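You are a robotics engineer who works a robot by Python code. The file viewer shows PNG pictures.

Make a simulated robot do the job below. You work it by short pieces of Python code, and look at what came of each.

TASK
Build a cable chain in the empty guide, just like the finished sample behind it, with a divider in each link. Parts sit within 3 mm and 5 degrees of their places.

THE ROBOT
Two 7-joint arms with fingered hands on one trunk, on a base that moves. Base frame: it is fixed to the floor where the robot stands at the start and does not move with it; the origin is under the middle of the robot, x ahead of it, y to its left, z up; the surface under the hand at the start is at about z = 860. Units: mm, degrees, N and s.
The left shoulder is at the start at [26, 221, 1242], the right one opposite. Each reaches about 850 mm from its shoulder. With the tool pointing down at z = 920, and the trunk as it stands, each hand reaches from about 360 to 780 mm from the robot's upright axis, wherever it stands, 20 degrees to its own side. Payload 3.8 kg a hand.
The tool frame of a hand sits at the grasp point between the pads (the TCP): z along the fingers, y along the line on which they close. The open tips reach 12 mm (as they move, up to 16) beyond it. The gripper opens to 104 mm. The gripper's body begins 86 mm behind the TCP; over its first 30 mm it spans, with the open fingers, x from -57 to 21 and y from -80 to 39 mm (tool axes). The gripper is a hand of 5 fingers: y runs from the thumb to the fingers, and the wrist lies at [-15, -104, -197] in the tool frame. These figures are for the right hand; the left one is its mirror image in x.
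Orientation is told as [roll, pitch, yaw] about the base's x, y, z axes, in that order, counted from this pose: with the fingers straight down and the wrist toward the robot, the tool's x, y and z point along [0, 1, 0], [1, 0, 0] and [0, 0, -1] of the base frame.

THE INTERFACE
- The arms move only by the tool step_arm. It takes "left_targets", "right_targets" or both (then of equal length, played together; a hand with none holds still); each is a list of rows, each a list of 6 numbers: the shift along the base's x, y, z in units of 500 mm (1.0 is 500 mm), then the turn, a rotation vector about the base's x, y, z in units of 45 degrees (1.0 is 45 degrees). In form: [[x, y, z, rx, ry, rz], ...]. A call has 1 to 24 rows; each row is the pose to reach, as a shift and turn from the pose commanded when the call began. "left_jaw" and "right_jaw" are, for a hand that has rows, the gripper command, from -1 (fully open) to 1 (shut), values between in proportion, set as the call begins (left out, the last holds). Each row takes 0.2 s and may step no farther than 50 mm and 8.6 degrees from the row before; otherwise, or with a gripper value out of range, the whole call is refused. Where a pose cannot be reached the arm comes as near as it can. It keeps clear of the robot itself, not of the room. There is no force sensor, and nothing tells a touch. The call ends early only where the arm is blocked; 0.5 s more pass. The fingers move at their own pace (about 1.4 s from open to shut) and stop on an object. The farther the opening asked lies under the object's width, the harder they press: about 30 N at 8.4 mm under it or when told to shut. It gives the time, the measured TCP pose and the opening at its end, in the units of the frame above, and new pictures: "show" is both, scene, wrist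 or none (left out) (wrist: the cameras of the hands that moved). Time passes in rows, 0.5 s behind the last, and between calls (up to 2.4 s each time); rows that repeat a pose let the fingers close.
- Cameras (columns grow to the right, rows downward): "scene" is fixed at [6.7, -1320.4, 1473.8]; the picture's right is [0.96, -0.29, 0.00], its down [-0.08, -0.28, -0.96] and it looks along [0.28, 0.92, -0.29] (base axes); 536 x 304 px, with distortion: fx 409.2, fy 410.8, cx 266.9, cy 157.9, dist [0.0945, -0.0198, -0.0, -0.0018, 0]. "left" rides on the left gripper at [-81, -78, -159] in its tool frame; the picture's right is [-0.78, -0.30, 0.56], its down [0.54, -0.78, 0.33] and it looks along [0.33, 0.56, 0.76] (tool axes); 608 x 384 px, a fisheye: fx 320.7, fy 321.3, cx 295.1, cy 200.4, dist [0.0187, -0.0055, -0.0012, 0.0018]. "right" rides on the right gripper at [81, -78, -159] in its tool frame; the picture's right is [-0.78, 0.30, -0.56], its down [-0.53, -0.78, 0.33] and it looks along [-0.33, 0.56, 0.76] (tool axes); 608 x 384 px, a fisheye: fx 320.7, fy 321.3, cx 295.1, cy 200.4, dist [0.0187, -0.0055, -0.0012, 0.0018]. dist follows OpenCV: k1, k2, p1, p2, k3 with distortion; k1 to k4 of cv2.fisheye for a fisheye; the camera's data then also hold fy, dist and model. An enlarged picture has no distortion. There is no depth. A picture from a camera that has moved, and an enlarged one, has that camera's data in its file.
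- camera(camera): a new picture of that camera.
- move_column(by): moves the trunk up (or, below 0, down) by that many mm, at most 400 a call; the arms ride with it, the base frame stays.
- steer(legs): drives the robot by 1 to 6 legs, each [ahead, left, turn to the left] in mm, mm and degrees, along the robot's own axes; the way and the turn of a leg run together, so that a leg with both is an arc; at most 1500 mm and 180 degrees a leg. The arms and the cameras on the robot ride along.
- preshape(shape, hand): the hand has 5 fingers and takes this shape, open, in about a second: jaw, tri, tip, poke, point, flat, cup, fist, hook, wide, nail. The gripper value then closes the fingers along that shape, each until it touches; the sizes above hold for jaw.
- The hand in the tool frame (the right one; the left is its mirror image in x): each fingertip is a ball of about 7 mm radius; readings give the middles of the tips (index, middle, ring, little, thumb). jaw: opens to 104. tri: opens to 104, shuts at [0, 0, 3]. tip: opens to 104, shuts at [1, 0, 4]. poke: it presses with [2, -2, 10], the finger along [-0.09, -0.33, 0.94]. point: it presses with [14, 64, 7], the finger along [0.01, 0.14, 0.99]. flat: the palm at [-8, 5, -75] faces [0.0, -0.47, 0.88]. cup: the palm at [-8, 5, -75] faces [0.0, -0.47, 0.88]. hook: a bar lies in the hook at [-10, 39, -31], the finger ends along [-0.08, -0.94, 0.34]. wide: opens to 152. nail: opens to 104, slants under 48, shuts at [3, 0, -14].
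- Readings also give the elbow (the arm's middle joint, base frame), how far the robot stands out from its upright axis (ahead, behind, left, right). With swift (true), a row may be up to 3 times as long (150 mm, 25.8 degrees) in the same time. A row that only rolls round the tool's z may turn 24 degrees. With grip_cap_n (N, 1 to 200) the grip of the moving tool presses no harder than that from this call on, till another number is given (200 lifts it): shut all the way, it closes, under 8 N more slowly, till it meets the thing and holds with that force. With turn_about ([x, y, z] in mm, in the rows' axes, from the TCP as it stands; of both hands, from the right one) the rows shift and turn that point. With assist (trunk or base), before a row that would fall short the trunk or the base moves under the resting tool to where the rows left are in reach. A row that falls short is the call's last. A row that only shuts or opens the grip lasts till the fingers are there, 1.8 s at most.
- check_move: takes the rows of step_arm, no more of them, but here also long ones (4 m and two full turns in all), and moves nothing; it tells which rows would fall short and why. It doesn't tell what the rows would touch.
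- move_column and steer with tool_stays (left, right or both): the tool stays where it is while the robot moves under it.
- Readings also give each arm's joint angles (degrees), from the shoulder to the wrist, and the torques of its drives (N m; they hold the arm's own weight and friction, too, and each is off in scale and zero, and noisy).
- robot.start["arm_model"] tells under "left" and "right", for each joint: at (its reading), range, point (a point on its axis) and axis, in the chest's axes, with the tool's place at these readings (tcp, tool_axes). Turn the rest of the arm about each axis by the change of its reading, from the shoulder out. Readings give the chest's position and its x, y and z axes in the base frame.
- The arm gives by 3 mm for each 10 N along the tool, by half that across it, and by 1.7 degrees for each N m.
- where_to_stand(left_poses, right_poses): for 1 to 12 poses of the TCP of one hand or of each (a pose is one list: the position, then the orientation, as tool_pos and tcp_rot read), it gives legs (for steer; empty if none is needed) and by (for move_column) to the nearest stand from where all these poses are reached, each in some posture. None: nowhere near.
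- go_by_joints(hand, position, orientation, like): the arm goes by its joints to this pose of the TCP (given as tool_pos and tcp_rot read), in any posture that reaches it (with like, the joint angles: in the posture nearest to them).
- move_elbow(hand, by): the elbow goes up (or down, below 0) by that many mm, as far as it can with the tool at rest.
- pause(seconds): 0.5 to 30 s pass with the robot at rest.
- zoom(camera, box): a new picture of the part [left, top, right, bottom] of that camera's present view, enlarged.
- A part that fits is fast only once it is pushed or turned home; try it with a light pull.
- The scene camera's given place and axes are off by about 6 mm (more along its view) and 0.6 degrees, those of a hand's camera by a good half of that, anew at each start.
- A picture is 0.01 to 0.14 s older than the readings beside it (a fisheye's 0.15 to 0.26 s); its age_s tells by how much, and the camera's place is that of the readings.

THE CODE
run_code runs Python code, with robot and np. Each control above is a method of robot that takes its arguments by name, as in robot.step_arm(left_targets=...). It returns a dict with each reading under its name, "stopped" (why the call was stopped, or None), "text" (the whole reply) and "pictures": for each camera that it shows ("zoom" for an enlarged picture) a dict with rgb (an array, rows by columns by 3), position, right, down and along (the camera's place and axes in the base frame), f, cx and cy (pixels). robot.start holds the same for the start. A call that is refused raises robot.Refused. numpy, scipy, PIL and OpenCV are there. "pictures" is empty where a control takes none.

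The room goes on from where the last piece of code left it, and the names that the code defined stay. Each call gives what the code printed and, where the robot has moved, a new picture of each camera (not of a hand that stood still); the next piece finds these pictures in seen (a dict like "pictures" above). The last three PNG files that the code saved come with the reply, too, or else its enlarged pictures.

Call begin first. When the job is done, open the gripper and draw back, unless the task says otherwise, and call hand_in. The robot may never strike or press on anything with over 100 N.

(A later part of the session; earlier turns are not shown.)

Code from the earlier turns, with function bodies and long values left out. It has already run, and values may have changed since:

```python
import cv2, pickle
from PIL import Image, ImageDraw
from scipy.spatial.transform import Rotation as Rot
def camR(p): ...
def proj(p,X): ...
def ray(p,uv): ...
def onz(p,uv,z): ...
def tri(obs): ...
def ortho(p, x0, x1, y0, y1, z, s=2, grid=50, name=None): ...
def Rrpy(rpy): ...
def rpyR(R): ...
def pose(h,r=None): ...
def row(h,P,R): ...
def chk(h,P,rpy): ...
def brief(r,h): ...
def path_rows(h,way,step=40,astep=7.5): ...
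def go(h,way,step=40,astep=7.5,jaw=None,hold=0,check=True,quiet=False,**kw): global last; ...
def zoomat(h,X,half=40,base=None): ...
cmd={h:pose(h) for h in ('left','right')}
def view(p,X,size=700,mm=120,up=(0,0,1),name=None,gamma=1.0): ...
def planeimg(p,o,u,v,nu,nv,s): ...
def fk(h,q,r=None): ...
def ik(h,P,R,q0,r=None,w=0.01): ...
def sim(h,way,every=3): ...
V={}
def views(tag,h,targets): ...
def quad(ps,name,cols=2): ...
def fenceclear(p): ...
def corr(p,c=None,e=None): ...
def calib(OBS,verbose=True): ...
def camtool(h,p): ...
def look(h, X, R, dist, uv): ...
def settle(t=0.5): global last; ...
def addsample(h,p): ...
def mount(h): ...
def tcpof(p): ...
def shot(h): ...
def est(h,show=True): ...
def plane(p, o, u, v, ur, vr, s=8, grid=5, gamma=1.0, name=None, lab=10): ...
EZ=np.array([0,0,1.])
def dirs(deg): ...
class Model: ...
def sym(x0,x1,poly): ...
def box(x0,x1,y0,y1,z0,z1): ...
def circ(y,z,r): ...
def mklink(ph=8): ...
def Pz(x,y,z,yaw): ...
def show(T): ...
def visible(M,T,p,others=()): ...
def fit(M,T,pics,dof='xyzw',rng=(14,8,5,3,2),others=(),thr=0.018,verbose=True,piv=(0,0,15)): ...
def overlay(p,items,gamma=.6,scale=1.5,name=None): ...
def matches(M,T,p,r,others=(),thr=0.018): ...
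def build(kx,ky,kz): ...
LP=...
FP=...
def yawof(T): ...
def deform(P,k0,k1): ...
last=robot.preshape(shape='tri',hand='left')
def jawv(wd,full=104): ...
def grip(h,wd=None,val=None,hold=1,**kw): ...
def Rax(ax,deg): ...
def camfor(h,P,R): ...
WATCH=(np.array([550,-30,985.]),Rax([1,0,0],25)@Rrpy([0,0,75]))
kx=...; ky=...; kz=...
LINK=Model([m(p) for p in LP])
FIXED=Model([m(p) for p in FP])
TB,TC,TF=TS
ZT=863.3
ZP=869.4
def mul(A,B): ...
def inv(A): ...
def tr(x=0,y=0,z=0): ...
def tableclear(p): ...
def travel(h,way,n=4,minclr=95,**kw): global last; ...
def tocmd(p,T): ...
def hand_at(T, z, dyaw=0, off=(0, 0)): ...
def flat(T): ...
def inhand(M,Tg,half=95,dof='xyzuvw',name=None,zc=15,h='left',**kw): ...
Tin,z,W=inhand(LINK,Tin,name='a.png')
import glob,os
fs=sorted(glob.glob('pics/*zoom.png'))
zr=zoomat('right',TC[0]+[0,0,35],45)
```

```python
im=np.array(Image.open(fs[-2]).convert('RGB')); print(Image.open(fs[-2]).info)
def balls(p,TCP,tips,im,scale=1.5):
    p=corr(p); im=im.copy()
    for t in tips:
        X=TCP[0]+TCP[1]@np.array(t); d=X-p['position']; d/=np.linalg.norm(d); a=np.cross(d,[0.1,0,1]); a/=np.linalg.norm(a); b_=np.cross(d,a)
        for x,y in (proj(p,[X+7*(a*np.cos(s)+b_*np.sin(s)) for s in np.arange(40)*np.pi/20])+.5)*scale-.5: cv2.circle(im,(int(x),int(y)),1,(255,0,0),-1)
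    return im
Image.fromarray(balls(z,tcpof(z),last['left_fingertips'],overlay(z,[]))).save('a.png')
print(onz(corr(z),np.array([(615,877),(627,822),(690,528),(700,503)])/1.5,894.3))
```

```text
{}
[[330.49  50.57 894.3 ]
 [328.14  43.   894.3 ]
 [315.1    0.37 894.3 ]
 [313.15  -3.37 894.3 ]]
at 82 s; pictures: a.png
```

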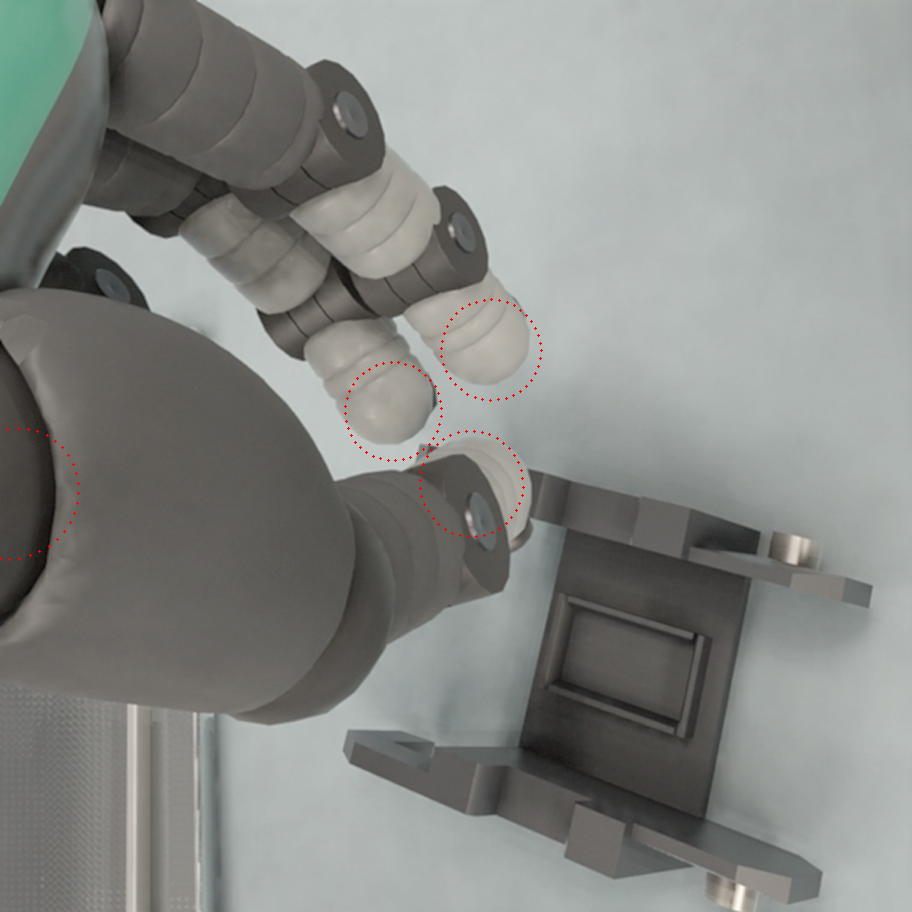

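```python
TC=fit(LINK,Pz(339.5,18.5,ZT,-107),[z],'xyw',rng=(30,20,12,6,3))
overlay(z,[(LINK,TC)],name='a.png')
grip('left',80,grip_cap_n=200)
travel('left',[hand_at(TC,75)])
b=shot('left'); z=zoomat('left',TC[0]+[0,0,15],75,b)
T1=fit(LINK,TC,[z],'xyw'); Tc=flat(tocmd(z,T1)); print(show(Tc)); fit(LINK,TC,[z],'xyzuvw')
overlay(z,[(LINK,T1)],name='b.png')
# rail section
Gx,Gy=TF[1][:,0],TF[1][:,1]
quad([plane(V[t]['E'],mul(TF,tr(0,-287,0))[0],Gx,EZ,(-48,48),(-12,14),10,grid=2) for t in ('r0','r1')],'c.png',1)
```

```text
fit [340.03 18.88 863.30] rpy [0.00 0.00 -106.52] n 1134 / 1334 med 0.35 inl 0.90
w 81.4 [[-9.1, 46.0, 4.2], [8.7, 46.9, 3.9], [25.0, -6.6, -56.1], [36.5, -9.7, -61.0], [0.2, -48.2, 2.1]]
left t=86.4 pos [341.2, 17.5, 938.1] rot [-0.1, 0.0, -106.4] w 81.4 q [36.4, 31.6, -44.9, 113.7, 76.6, -86.5, -47.2] stopped None
   err [ 1.17 -1.38 -0.2 ] [0.03 0.1  0.12] elbow [186.5, 356.4, 1034.4] clr 164 140
fit [341.95 18.97 863.30] rpy [0.00 0.00 -106.41] n 989 / 1334 med 0.29 inl 0.96
[339.86 19.40 861.83] rpy [0.00 0.00 -106.56]
fit [341.99 18.84 862.98] rpy [-0.08 -0.06 -106.42] n 991 / 1334 med 0.23 inl 0.96
at 86 s; pictures: scene, left, a.png, b.png, c.png
```

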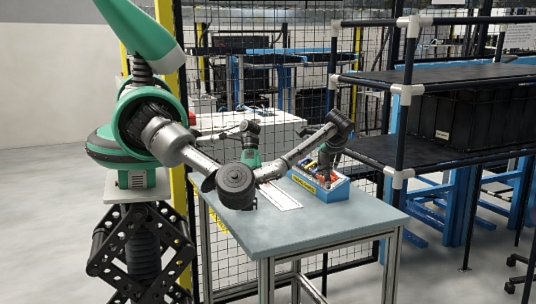

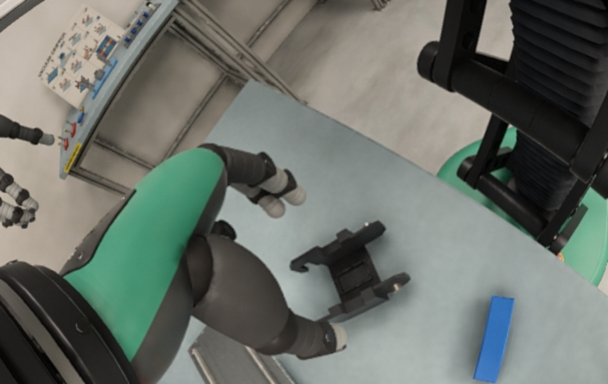

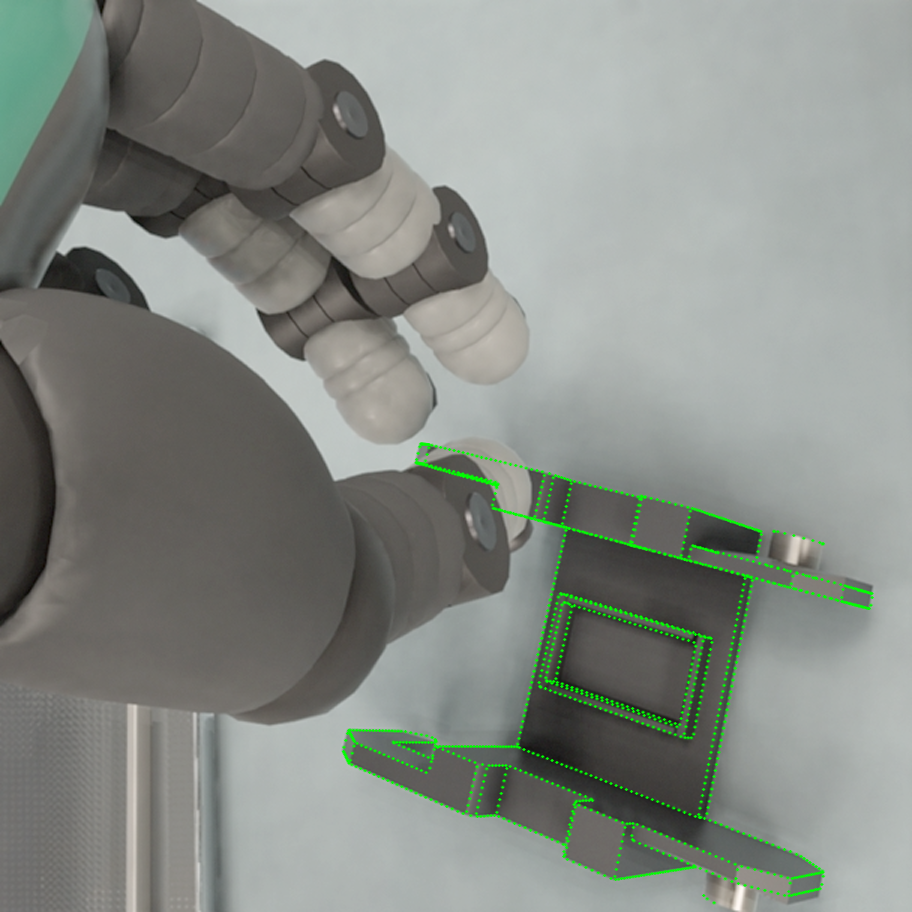

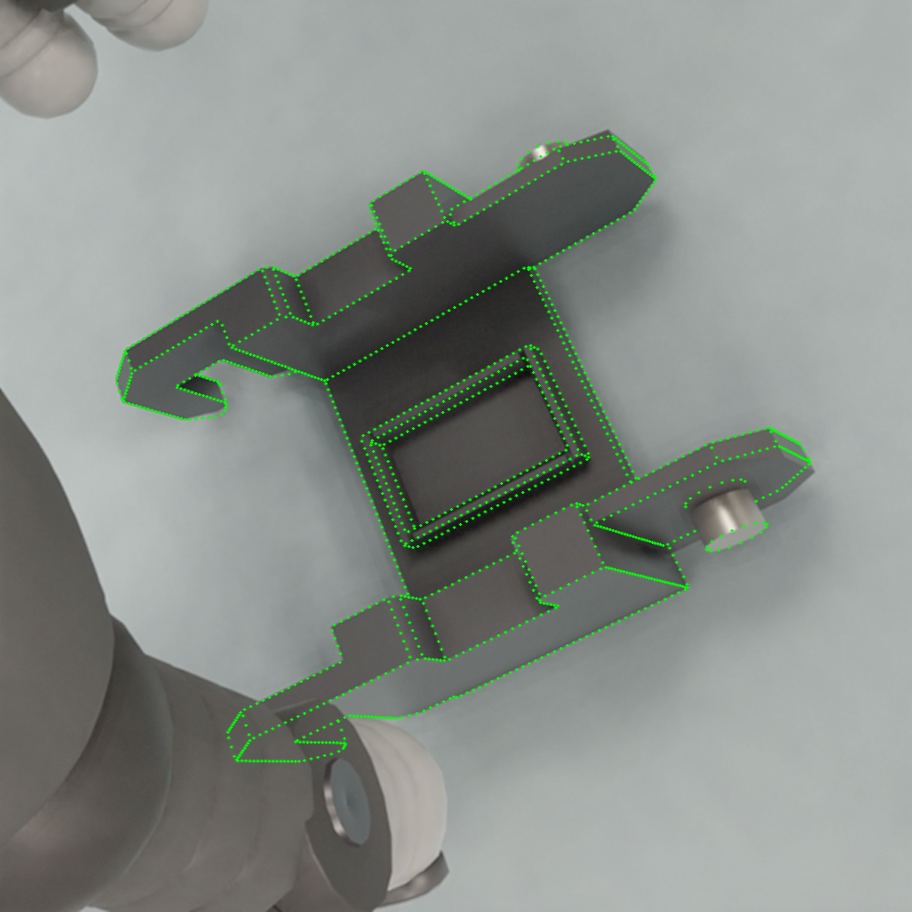

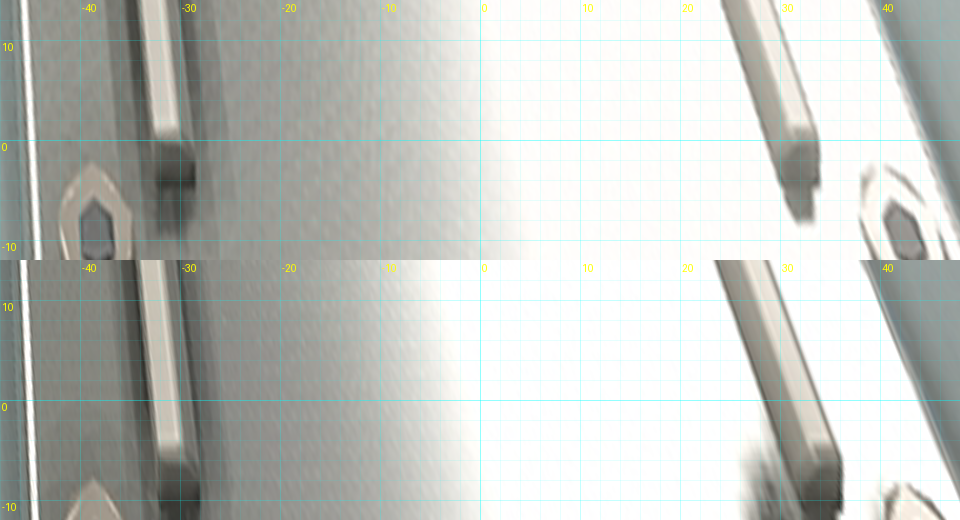

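```python
Tc=flat(Tc); Tc[0][2]=862.8
travel('left',[hand_at(Tc,45),hand_at(Tc,17.5)],step=20)
Tin=mul(inv(cmd['left']),Tc)
Tin,z,W=inhand(LINK,Tin,dof='xyzuvw')
P,R=cmd['left']; go('left',[(P+R@[Tin[0][0],Tin[0][1],0],R)],quiet=True); Tin=mul(tr(-Tin[0][0],-Tin[0][1],0),Tin)
grip('left',62); grip('left',val=1,grip_cap_n=8,hold=3)
Tin,z,W=inhand(LINK,Tin)
for i in range(2):
    settle(1); print(last['left_gripper_width'],last['left_fingertips'])
P,R=cmd['left']; go('left',[(P+[0,0,4],R)],step=2); settle()
for i in range(2):
    Tin,z,W=inhand(LINK,Tin); settle(1.5); print(last['left_gripper_width'],last['left_fingertips'])
Image.fromarray(balls(z,tcpof(z),last['left_fingertips'],overlay(z,[(LINK,W)]))).save('a.png')
```

```text
left t=88.3 pos [340.8, 18.8, 879.5] rot [-0.1, 0.0, -106.4] w 81.4 q [31.6, 32.1, -47.6, 109.2, 73.1, -80.7, -53.6] stopped None
   err [ 0.94 -0.6  -0.8 ] [0.03 0.1  0.16] elbow [166.0, 360.1, 1022.1] clr 160 132
fit [340.12 18.80 863.71] rpy [-0.03 -0.03 -106.46] n 924 / 1318 med 0.31 inl 0.95
in tool [ 1.19  0.9  17.1 ] tilt [-0.07  0.01 -0.1 ]
w 62.1 [[-9.3, 37.9, 4.0], [9.1, 37.9, 4.7], [25.0, -6.6, -56.1], [36.8, -8.8, -61.4], [0.2, -38.4, 2.3]]
w 50.3 [[-8.5, 32.2, 4.2], [9.4, 31.8, 4.3], [24.7, -5.7, -65.6], [35.4, -7.3, -70.1], [0.1, -36.1, 3.5]]
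fit [341.37 20.15 862.67] rpy [-0.18 -0.07 -106.99] n 890 / 1323 med 0.32 inl 0.95
in tool [-0.03 -1.32 17.52] tilt [-0.06 -0.02 -0.58]
50.1 [[-8.5, 32.2, 4.2], [9.4, 31.8, 4.3], [24.7, -4.0, -65.8], [37.3, -6.8, -71.6], [0.1, -36.1, 3.5]]
50.6 [[-8.5, 32.2, 4.2], [9.4, 31.8, 4.3], [24.7, -4.0, -65.8], [37.3, -6.8, -71.6], [-1.1, -34.8, 3.4]]
left t=95.6 pos [340.2, 16.9, 885.1] rot [-0.1, 0.0, -106.4] w 50.6 q [32.2, 31.8, -47.6, 109.3, 73.2, -81.2, -53.0] stopped None
   err [-0.54 -1.3   0.8 ] [0.03 0.1  0.16]
fit [342.24 19.96 868.03] rpy [-0.00 0.69 -106.34] n 880 / 1319 med 0.31 inl 0.94
in tool [-0.25 -1.51 17.23] tilt [0.09 0.68 0.03]
50.6 [[-8.5, 32.2, 4.2], [9.4, 31.8, 4.3], [24.7, -4.0, -65.8], [37.3, -6.8, -71.6], [-1.1, -34.8, 3.4]]
fit [342.23 19.84 868.04] rpy [-0.00 0.70 -106.35] n 862 / 1320 med 0.32 inl 0.94
in tool [-0.25 -1.52 17.23] tilt [0.09 0.7  0.03]
50.6 [[-8.5, 32.2, 4.2], [9.4, 31.8, 4.3], [24.7, -4.0, -65.8], [37.3, -6.8, -71.6], [0.1, -35.0, 2.0]]
at 99 s; pictures: scene, left, a.png
```

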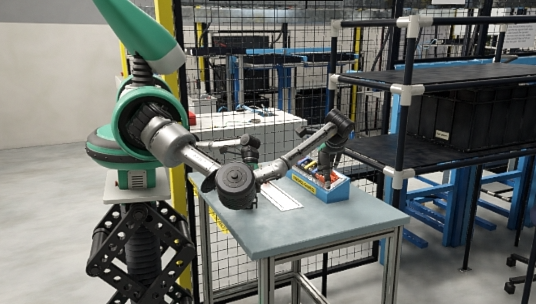

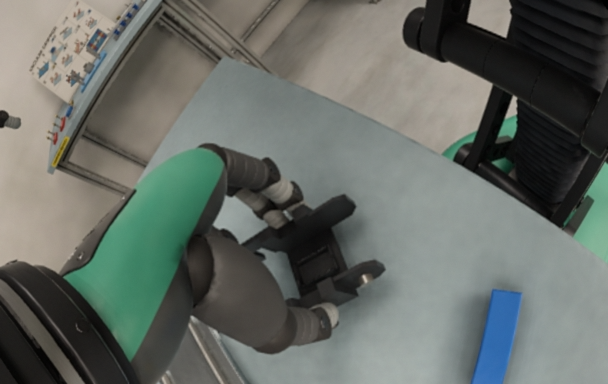

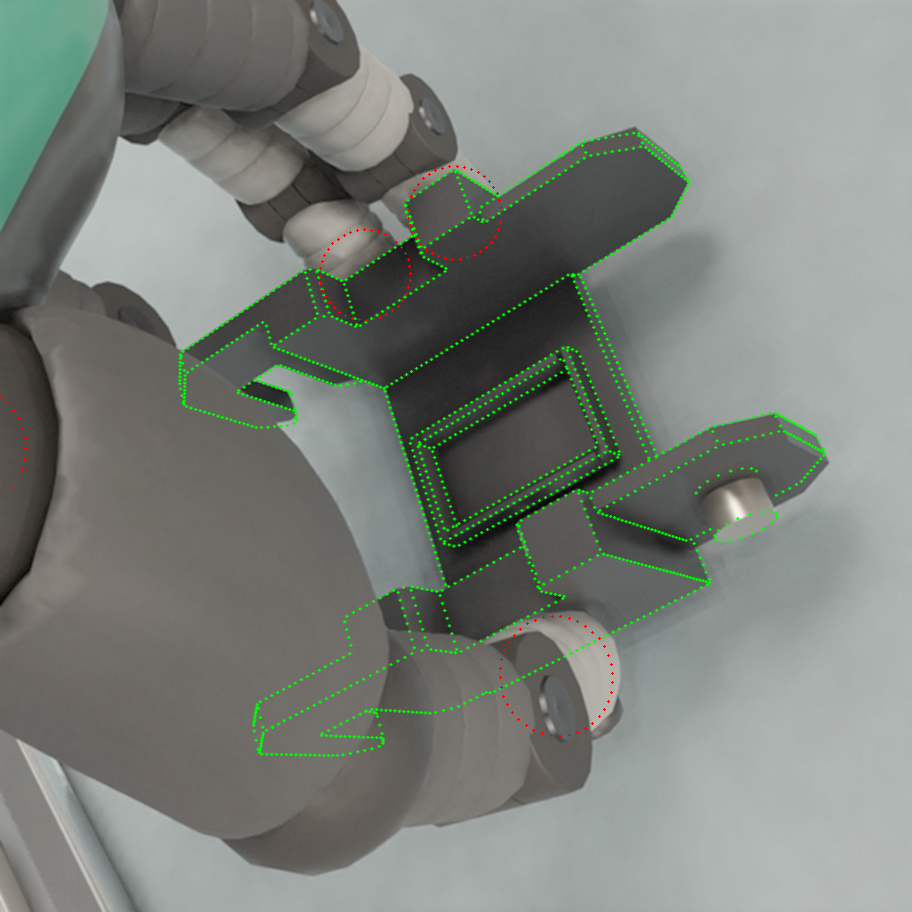

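```python
P,R=cmd['left']; go('left',[(P+[0,0,25],R)],step=8); settle(); Tin,z,W=inhand(LINK,Tin)
assert last['left_gripper_width']>47
GY=6.86; TF=Pz(460.86,243.93,ZP,GY)
def slot(k): return mul(TF,tr(0,-60*k,0))
def hand_for(T,Ti): return mul(T,inv(Ti))
P,R=cmd['left']
H=hand_for(mul(slot(1),tr(0,0,42)),Tin)
travel('left',[(P+[0,0,20],R),([420,90,930],[0,0,-45]),H],step=20,astep=6,n=6)
Tin,z,W=inhand(LINK,Tin)
travel('right',[([540,-120,1010],Rax([1,0,0],15)@Rrpy([0,0,75])),WATCH])
zr=zoomat('right',slot(0.6)[0]+[0,0,35],55)
```

```text
left t=100.3 pos [341.6, 17.8, 909.6] rot [-0.1, 0.0, -106.4] w 50.6 q [34.0, 31.9, -46.4, 111.5, 74.7, -83.5, -50.4] stopped None
   err [ 0.86 -0.4   0.3 ] [0.03 0.1  0.16]
fit [341.33 18.45 891.83] rpy [0.14 0.52 -106.87] n 888 / 1321 med 0.32 inl 0.95
in tool [ 0.01 -1.64 17.35] tilt [ 0.21  0.51 -0.44]
left t=107.4 pos [468.9, 183.5, 928.5] rot [-0.1, -0.5, 7.6] w 50.1 q [18.9, 34.5, -26.4, 121.3, 14.6, -88.0, 43.9] stopped None
   err [-0.59 -1.1  -0.27] [0.11 0.02 0.3 ] elbow [117.3, 376.5, 1010.6] clr 144 141
fit [467.00 184.06 912.63] rpy [-0.02 0.29 7.15] n 863 / 1318 med 0.33 inl 0.93
in tool [-0.04 -1.78 17.25] tilt [ 0.21  0.73 -0.41]
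right t=110.6 pos [552.1, -30.5, 984.7] rot [6.8, -24.1, 73.7] w 103.6 q [45.6, 20.8, -29.2, 75.3, 87.4, -71.7, -52.6] stopped None
   err [ 2.1 -0.5 -0.3] [-0.01 -0.07  0.14] elbow [231.3, -311.0, 1053.5] clr 833 166
at 111 s; pictures: scene, right, left, 314_zoom.png, 325_zoom.png, 332_zoom.png
```

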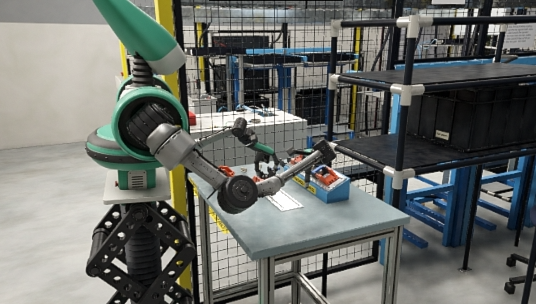

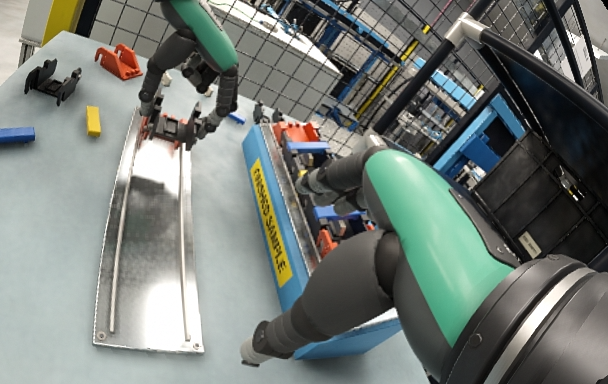

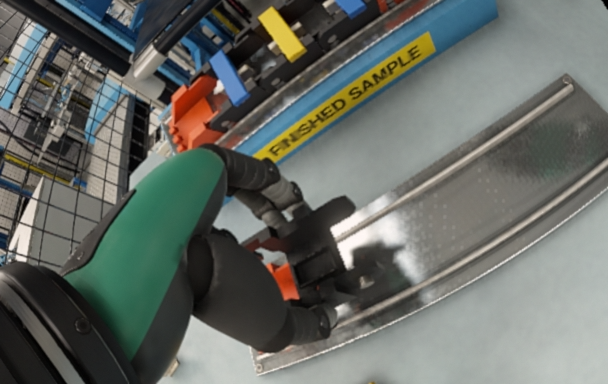

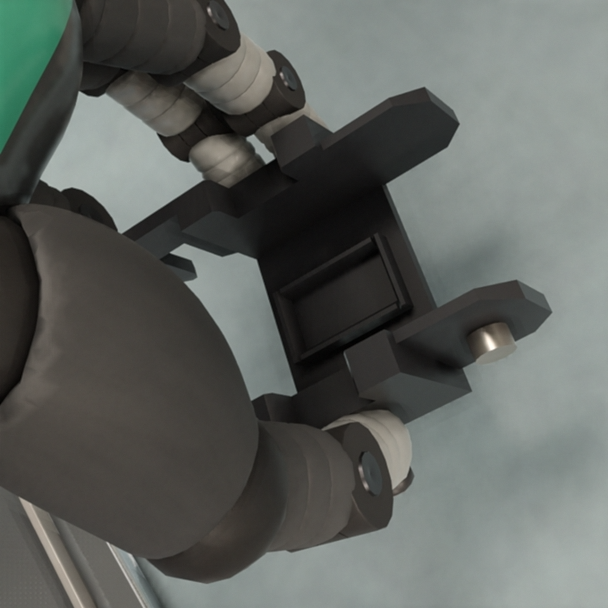

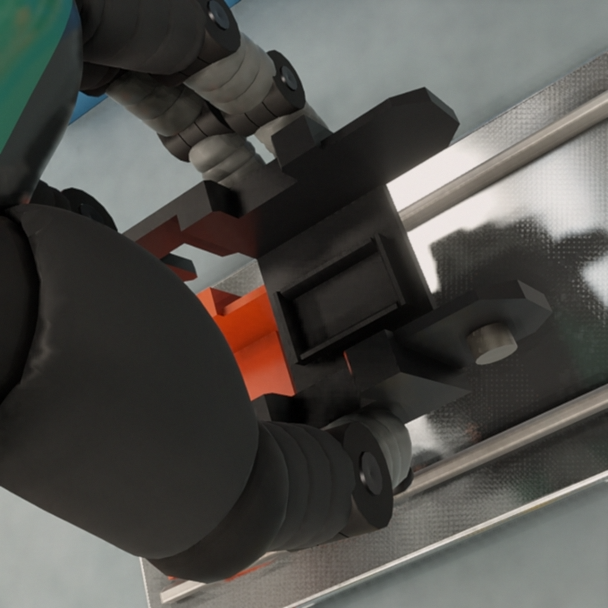

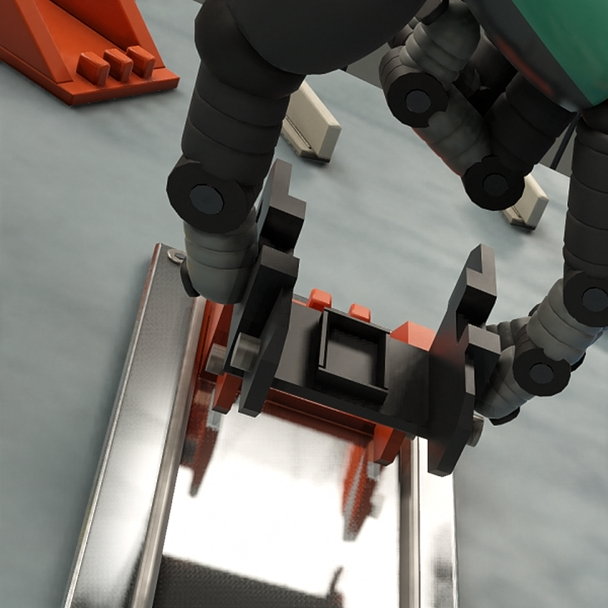

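```python
Gx,Gy=TF[1][:,0],TF[1][:,1]
def withpose(p,M,T,dof='xyz',**kw):
    # shift the camera so that the model at T fits
    T2=fit(M,T,[p],dof,**kw); D=mul(T,inv(T2)); q=dict(corr(p))
    q['position']=D[0]+D[1]@q['position']
    for k in ('right','down','along'): q[k]=D[1]@q[k]
    return q
a=withpose(V['l2']['F'],FIXED,TF,'xy'); b_=withpose(V['l0']['F'],FIXED,TF,'xy')
quad([plane(a,TF[0],Gx,Gy,(-52,52),(-10,55),9,grid=2),plane(b_,TF[0],Gx,Gy,(-52,52),(-10,55),9,grid=2)],'a.png',1)
quad([plane(V['r0']['E'],TF[0],Gx,Gy,(-52,52),(-305,-265),9,grid=2),plane(V['r1']['E'],TF[0],Gx,Gy,(-52,52),(-305,-265),9,grid=2)],'b.png',1)
```

```text
fit [460.75 243.30 869.40] rpy [0.00 0.00 6.86] n 745 / 803 med 0.29 inl 0.98
fit [461.03 243.97 869.40] rpy [0.00 0.00 6.86] n 781 / 864 med 0.38 inl 0.97
at 111 s; pictures: a.png, b.png
```

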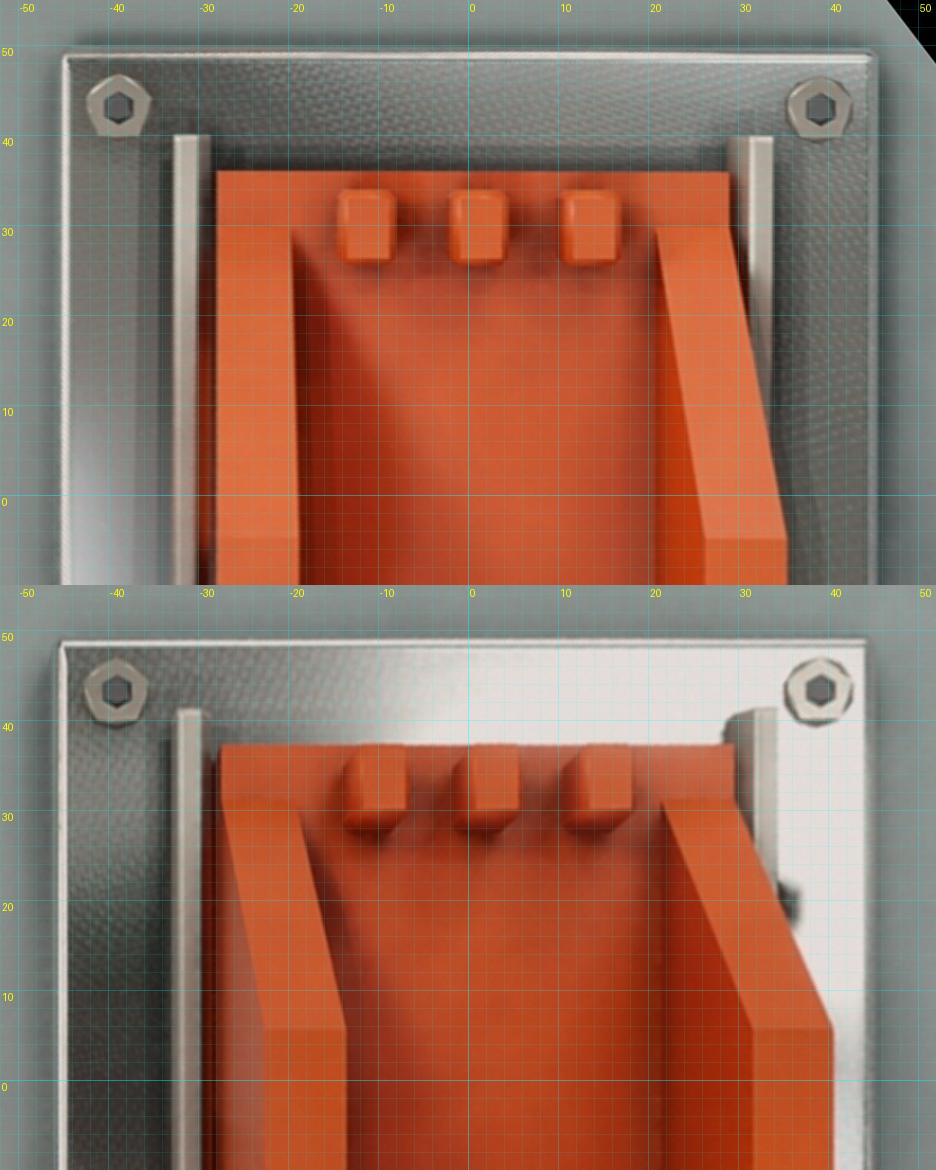

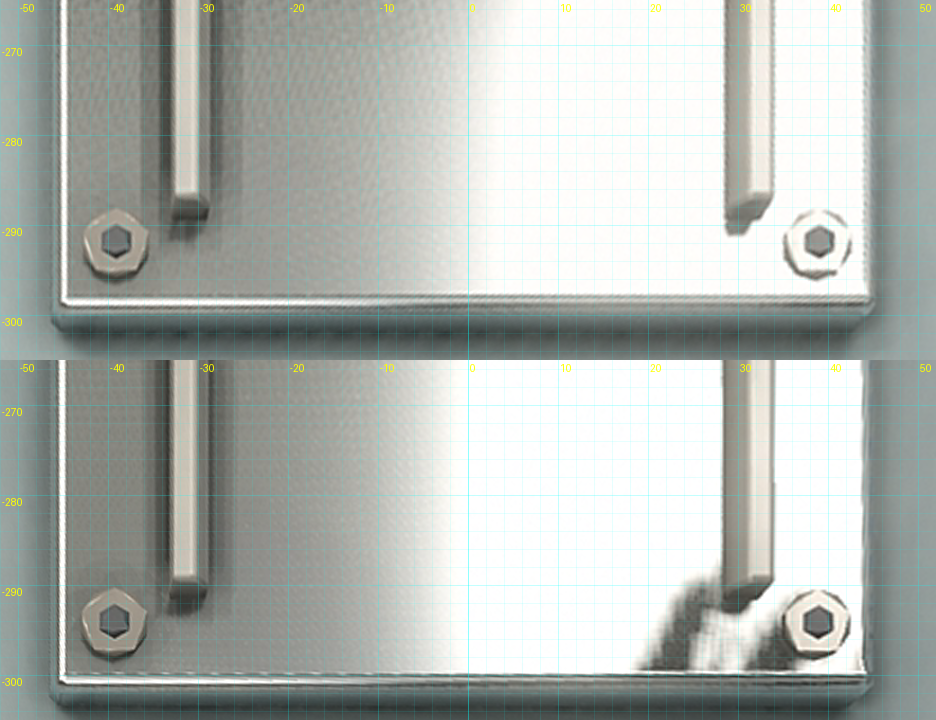

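```python
PERM={'x':[0,1,2],'y':[1,0,2],'z':[2,0,1]}
class Model:
    def __init__(s,prisms,ds=1.0):
        s.pr=[]; s.src=prisms
        for pr in prisms:
            x0,x1,poly=pr[:3]; pm=PERM[pr[3] if len(pr)>3 else 'x']
            poly=np.array(poly,float); lo=poly.min(0)-.2; hi=poly.max(0)+.2; k=40 if (hi-lo).max()<100 else 20
            m=np.zeros(tuple(((hi-lo)*k).astype(int)[::-1]+2),np.uint8)
            cv2.fillPoly(m,[np.round((poly-lo)*k).astype(np.int32)],1)
            s.pr.append((min(x0,x1),max(x0,x1),poly,lo,m,k,pm))
        P=[];T=[]
        for x0,x1,poly,_,_,_,pm in s.pr:
            n=len(poly); E=[]; ip=np.argsort(pm)
            for i in range(n):
                a,b=poly[i],poly[(i+1)%n]
                for x in (x0,x1): E.append((np.r_[x,a][ip],np.r_[x,b][ip]))
                if n!=16: E.append((np.r_[x0,a][ip],np.r_[x1,a][ip]))
            for a,b in E:
                L=np.linalg.norm(b-a); m=max(1,int(L/(ds if L<100 else 2.5*ds)))
                for t in (np.arange(m)+.5)/m: P.append(a+(b-a)*t); T.append((b-a)/L)
        P=np.array(P);T=np.array(T)
        n1=np.cross(T,[.31,.57,.76]); n1/=np.linalg.norm(n1,axis=1)[:,None]; n2=np.cross(T,n1)
        an=np.arange(72)*np.pi/36
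        D=n1[:,None]*np.cos(an)[None,:,None]+n2[:,None]*np.sin(an)[None,:,None]
        ins=s.inside(P[:,None]+.3*D); fr=ins.mean(1)
        keep=(np.abs(fr-.5)>.065)&(fr<.9)
        out=(D*(~ins)[:,:,None]).sum(1); out/=np.maximum(np.linalg.norm(out,axis=1),1e-9)[:,None]
        s.P=P[keep]; s.T=T[keep]; s.O=out[keep]; s.lo=P.min(0)-1; s.hi=P.max(0)+1
    def inside(s,Q):
        r=np.zeros(Q.shape[:-1],bool)
        for x0,x1,poly,lo,m,k,pm in s.pr:
            i=np.round((Q[...,pm[1]]-lo[0])*k).astype(int); j=np.round((Q[...,pm[2]]-lo[1])*k).astype(int)
            ok=(Q[...,pm[0]]>=x0)&(Q[...,pm[0]]<=x1)&(i>=0)&(j>=0)&(i<m.shape[1])&(j<m.shape[0])
            r[ok]|=m[j[ok],i[ok]]>0
        return r
    def blocked(s,Q,c):
        d=c-Q; d/=np.linalg.norm(d,axis=1)[:,None]
        t=np.r_[np.arange(.2,6,.3),np.arange(6,160,.8)]
        X=Q[:,None]+d[:,None]*t[None,:,None]; ok=((X>s.lo)&(X<s.hi)).all(2); r=np.zeros(ok.shape,bool); r[ok]=s.inside(X[ok])
        return r.any(1)
m=build(kx,ky,kz); LPm=[m(p) for p in LP]; FPm=[m(p) for p in FP]
LINK=Model(LPm); FIXED=Model(FPm)
RAIL=[(28.5,0),(32.7,0),(32.7,4),(30.2,4),(28.5,2.3)]
GP=FPm+[(-290,40,RAIL,'y'),(-290,40,[(-x,z) for x,z in RAIL],'y'),box(-44.7,44.7,-298.7,48.7,-6,-.2)]+[(-.2,.3,circ(x,y,3.6),'z') for x in (-39,39) for y in (43,-293)]
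GUIDE=Model(GP)
class Caps:
    # rough finger shapes, for masking only
    def __init__(s,segs): s.segs=segs
    def blocked(s,Q,c):
        t=np.linspace(0.004,.8,160); X=Q[:,None]+(c-Q)[:,None]*t[None,:,None]; r=np.zeros(len(Q),bool)
        for a,b,rad in s.segs:
            a=np.array(a,float); b=np.array(b,float); u=np.clip(((X-a)@(b-a))/((b-a)@(b-a)),0,1)
            r|=(np.linalg.norm(X-a-u[...,None]*(b-a),axis=2)<rad).any(1)
        return r
def handmask(r=None):
    t=np.array((r or last)['left_fingertips']); S_=[]
    for i in (0,1): S_+=[(t[i]+[0,1,0],t[i]+[0,20,-22],7.5),(t[i]+[0,20,-22],[t[i][0],35,-75],10)]
    S_+=[(t[4],t[4]+[0,-6,-22],7.5),(t[4]+[0,-6,-22],[0,-40,-55],11),([2,-38,-60],[5,-15,-100],21),([10,30,-75],[10,-40,-130],25)]
    return Caps(S_)
def relto(T,ref):
    D=mul(inv(ref),T); return D[0],Rot.from_matrix(D[1]).as_rotvec(degrees=True)
def measure(M,Ti,ref,world,half=110,halfR=55,right=True,zc=15,names=('a.png','b.png'),gdof='xy'):
    # world: list of (model, pose) of what stands there; the first is used for registering
    Ti,z,W=inhand(M,Ti,half=half,zc=zc,verbose=False); hm=(handmask(),tcpof(z))
    Tg=fit(world[0][0],world[0][1],[z],gdof,others=[(M,W),hm]+world[1:],rng=(10,6,4,3,2))
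    D=mul(world[0][1],inv(Tg)); WL=mul(D,W); print('LEFT  cam: off',*relto(WL,ref))
    overlay(z,[(M,W)]+[(m_,mul(inv(D),t_)) for m_,t_ in world],name=names[0])
    out=[Ti,WL]
    if right:
        zr=zoomat('right',mul(ref,tr(0,5,25))[0],halfR); hm=(handmask(),mul(WL,inv(Ti)))
        Tg=fit(world[0][0],world[0][1],[zr],'xz',others=[(M,WL),hm]+world[1:],rng=(12,7,4,3,2))
        D=mul(world[0][1],inv(Tg))
        W2=fit(M,mul(inv(D),WL),[zr],'xzuvw',others=[hm]+[(m_,mul(inv(D),t_)) for m_,t_ in world],rng=(12,7,4,3,2)); WR=mul(D,W2); print('RIGHT cam: off',*relto(WR,ref))
        overlay(zr,[(M,W2)]+[(m_,mul(inv(D),t_)) for m_,t_ in world],name=names[1]); out.append(WR)
    print('CMD      : off',*relto(mul(cmd['left'],Ti),ref))
    return out
Tin,WL,WR=measure(LINK,Tin,slot(1),[(GUIDE,TF)],half=150)
```

```text
in tool [ 0.8  -1.55 17.31] tilt [ 1.75  0.05 -0.61]
fit [459.97 244.27 869.40] rpy [0.00 0.00 6.86] n 637 / 646 med 0.45 inl 0.91
LEFT  cam: off [ 0.05  0.35 43.07] [ 1.53 -0.38  0.07]
fit [460.95 243.93 869.26] rpy [0.00 0.00 6.86] n 975 / 1037 med 0.74 inl 0.88
fit [468.25 184.73 912.43] rpy [1.62 -0.25 6.86] n 970 / 1110 med 0.38 inl 0.92
RIGHT cam: off [ 0.17  0.36 43.16] [ 1.62 -0.25  0.01]
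CMD      : off [ 0.09  0.78 42.04] [ 1.54 -0.45 -0.17]
at 111 s; pictures: a.png, b.png
```

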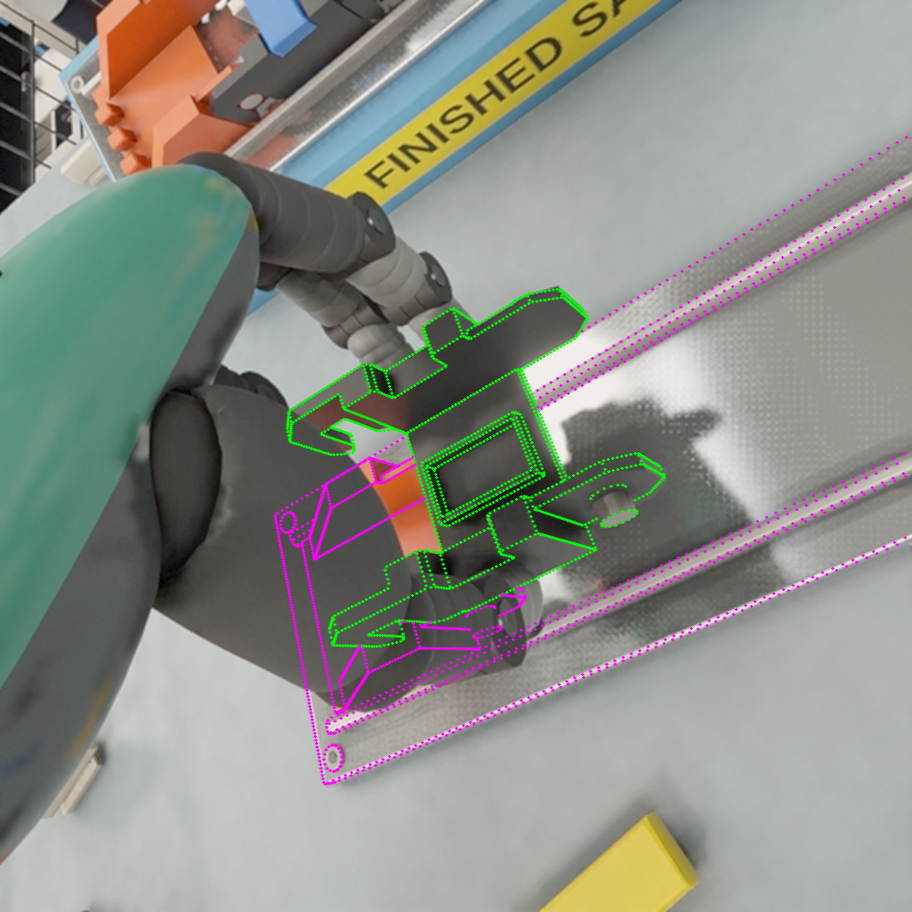

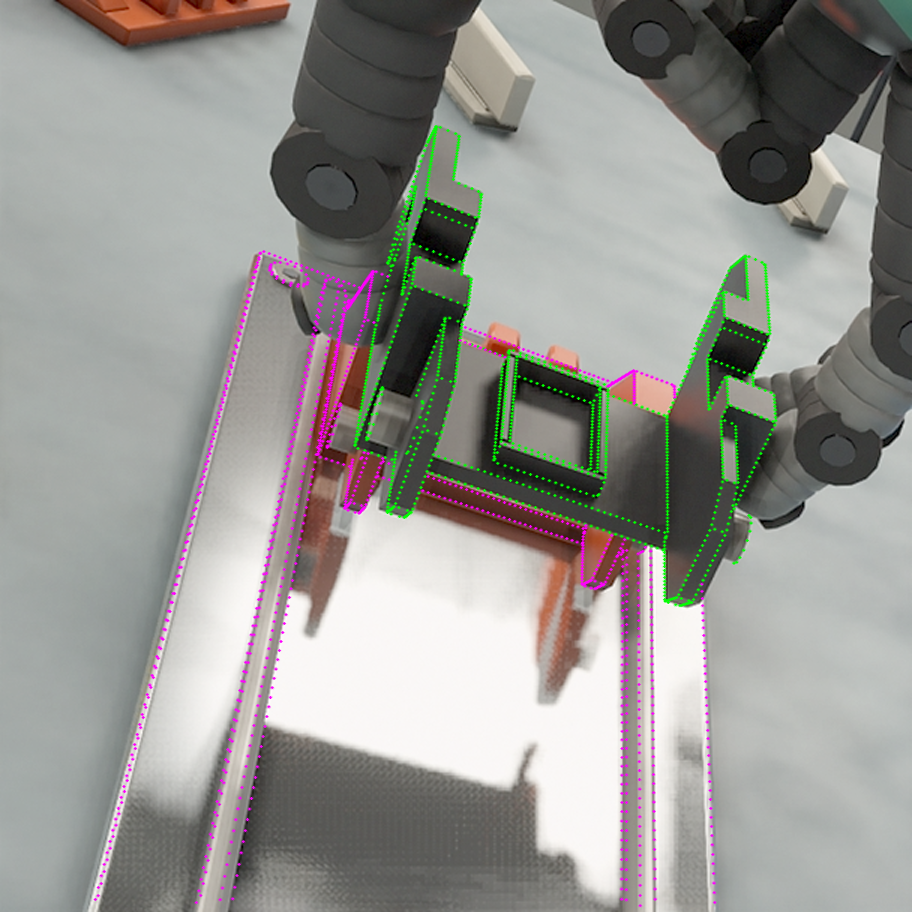

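```python
def shift_to(W,ref,z,step=5,rot=True,dy=0,dx=0):
    # move the hand so that the part, now at W, comes to ref raised by z
    Tg=mul(ref,tr(dx,dy,z)); 
    if rot: D=mul(Tg,inv(W))
    else: D=(Tg[0]-W[0],np.eye(3))
    H=mul(D,cmd['left']); go('left',[H],step=step,astep=2,quiet=True); settle(); print('w',last['left_gripper_width'],'elbow',last['left_elbow'])
    return mul(D,W)
W=shift_to(WL,slot(1),32)
go('left',[(cmd['left'][0]+[0,0,-11],cmd['left'][1])],step=4,quiet=True); settle()
Tin,WL,WR=measure(LINK,Tin,slot(1),[(GUIDE,TF)],half=130)
```

```text
w 50.9 elbow [114.3, 377.6, 1009.0]
in tool [ 0.86 -1.75 17.18] tilt [ 0.88 -0.2  -0.68]
fit [460.46 242.01 869.40] rpy [0.00 0.00 6.86] n 526 / 532 med 0.65 inl 0.88
LEFT  cam: off [ 1.59  0.82 20.27] [-1.06 -0.32 -0.06]
fit [461.30 243.93 868.56] rpy [0.00 0.00 6.86] n 663 / 712 med 0.69 inl 0.82
fit [470.27 185.35 888.10] rpy [-1.14 -0.46 6.67] n 970 / 1120 med 0.57 inl 0.88
RIGHT cam: off [ 1.91  0.77 19.54] [-1.14 -0.45 -0.2 ]
CMD      : off [-0.18  0.47 20.09] [-0.85 -0.34 -0.3 ]
at 114 s; pictures: scene, left, a.png, b.png
```

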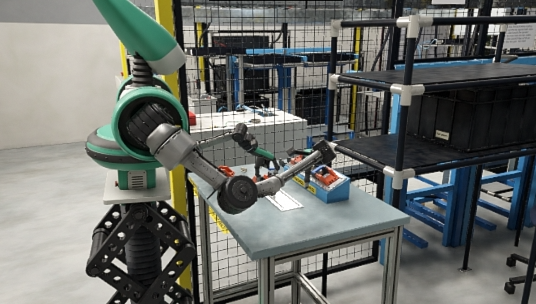

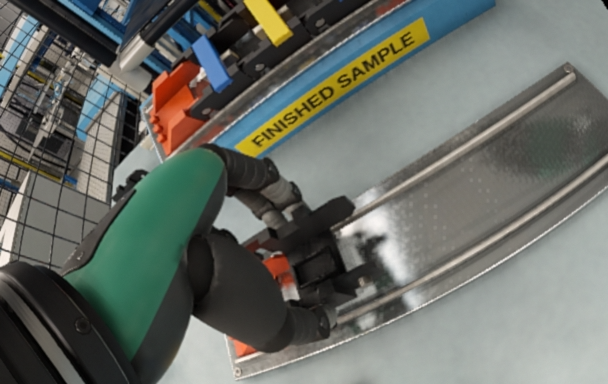

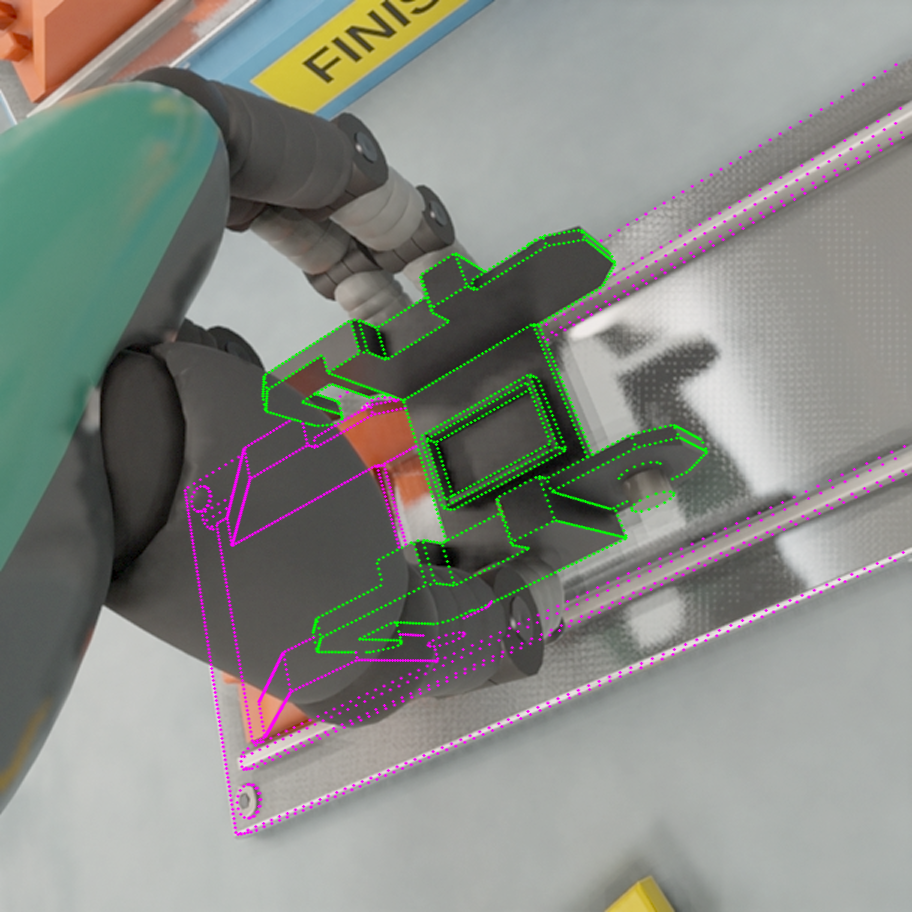

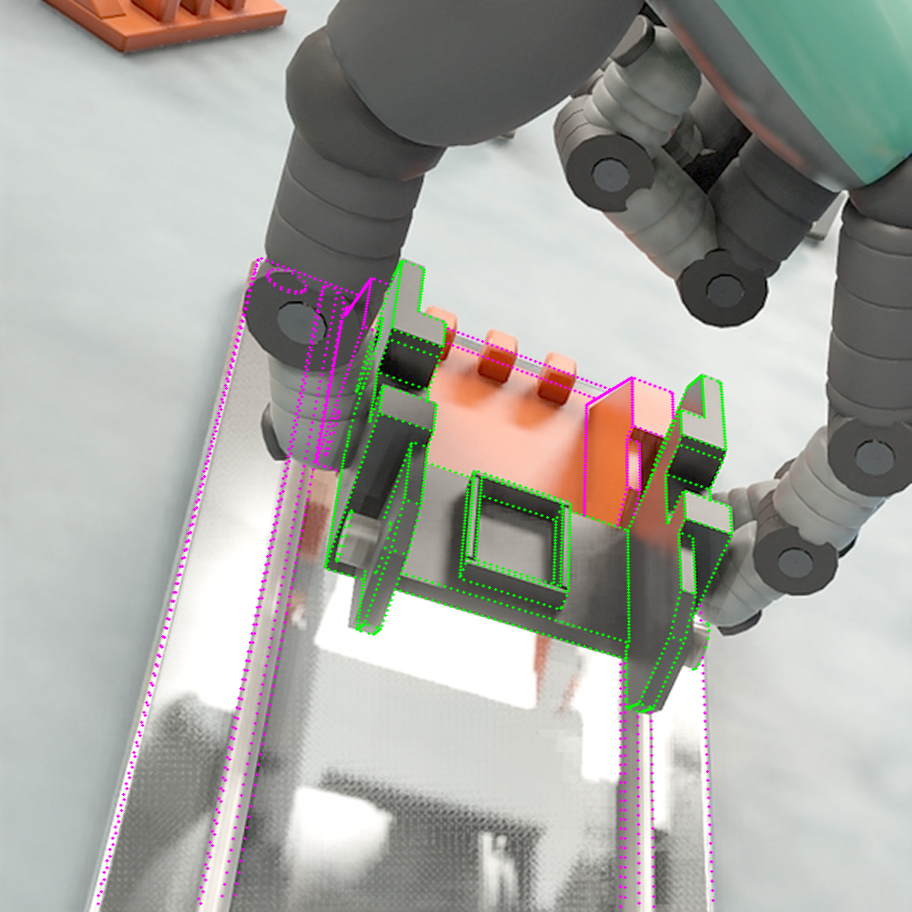

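```python
def avg(A,B): return ((A[0]+B[0])/2,Rot.from_matrix(np.array([A[1],B[1]])).mean().as_matrix())
W=shift_to(avg(WL,WR),slot(1),20)
go('left',[(cmd['left'][0]+[0,0,-12],cmd['left'][1])],step=3,quiet=True); settle()
Tin,WL,WR=measure(LINK,Tin,slot(1),[(GUIDE,TF)],half=130)
```

```text
w 50.9 elbow [113.2, 374.4, 1008.9]
in tool [ 1.46 -1.51 17.2 ] tilt [ 3.11 -0.22 -0.62]
fit [461.02 242.92 869.40] rpy [0.00 0.00 6.86] n 487 / 500 med 0.65 inl 0.92
LEFT  cam: off [-0.65  0.29  9.01] [2.57 0.11 0.05]
fit [461.19 243.93 868.75] rpy [0.00 0.00 6.86] n 690 / 759 med 0.92 inl 0.75
fit [467.97 184.57 877.00] rpy [2.58 0.23 6.75] n 1002 / 1109 med 0.38 inl 0.92
RIGHT cam: off [-0.36  0.25  8.25] [ 2.58  0.23 -0.11]
CMD      : off [-1.68  0.27  8.16] [ 2.47  0.05 -0.13]
at 116 s; pictures: scene, left, a.png, b.png
```

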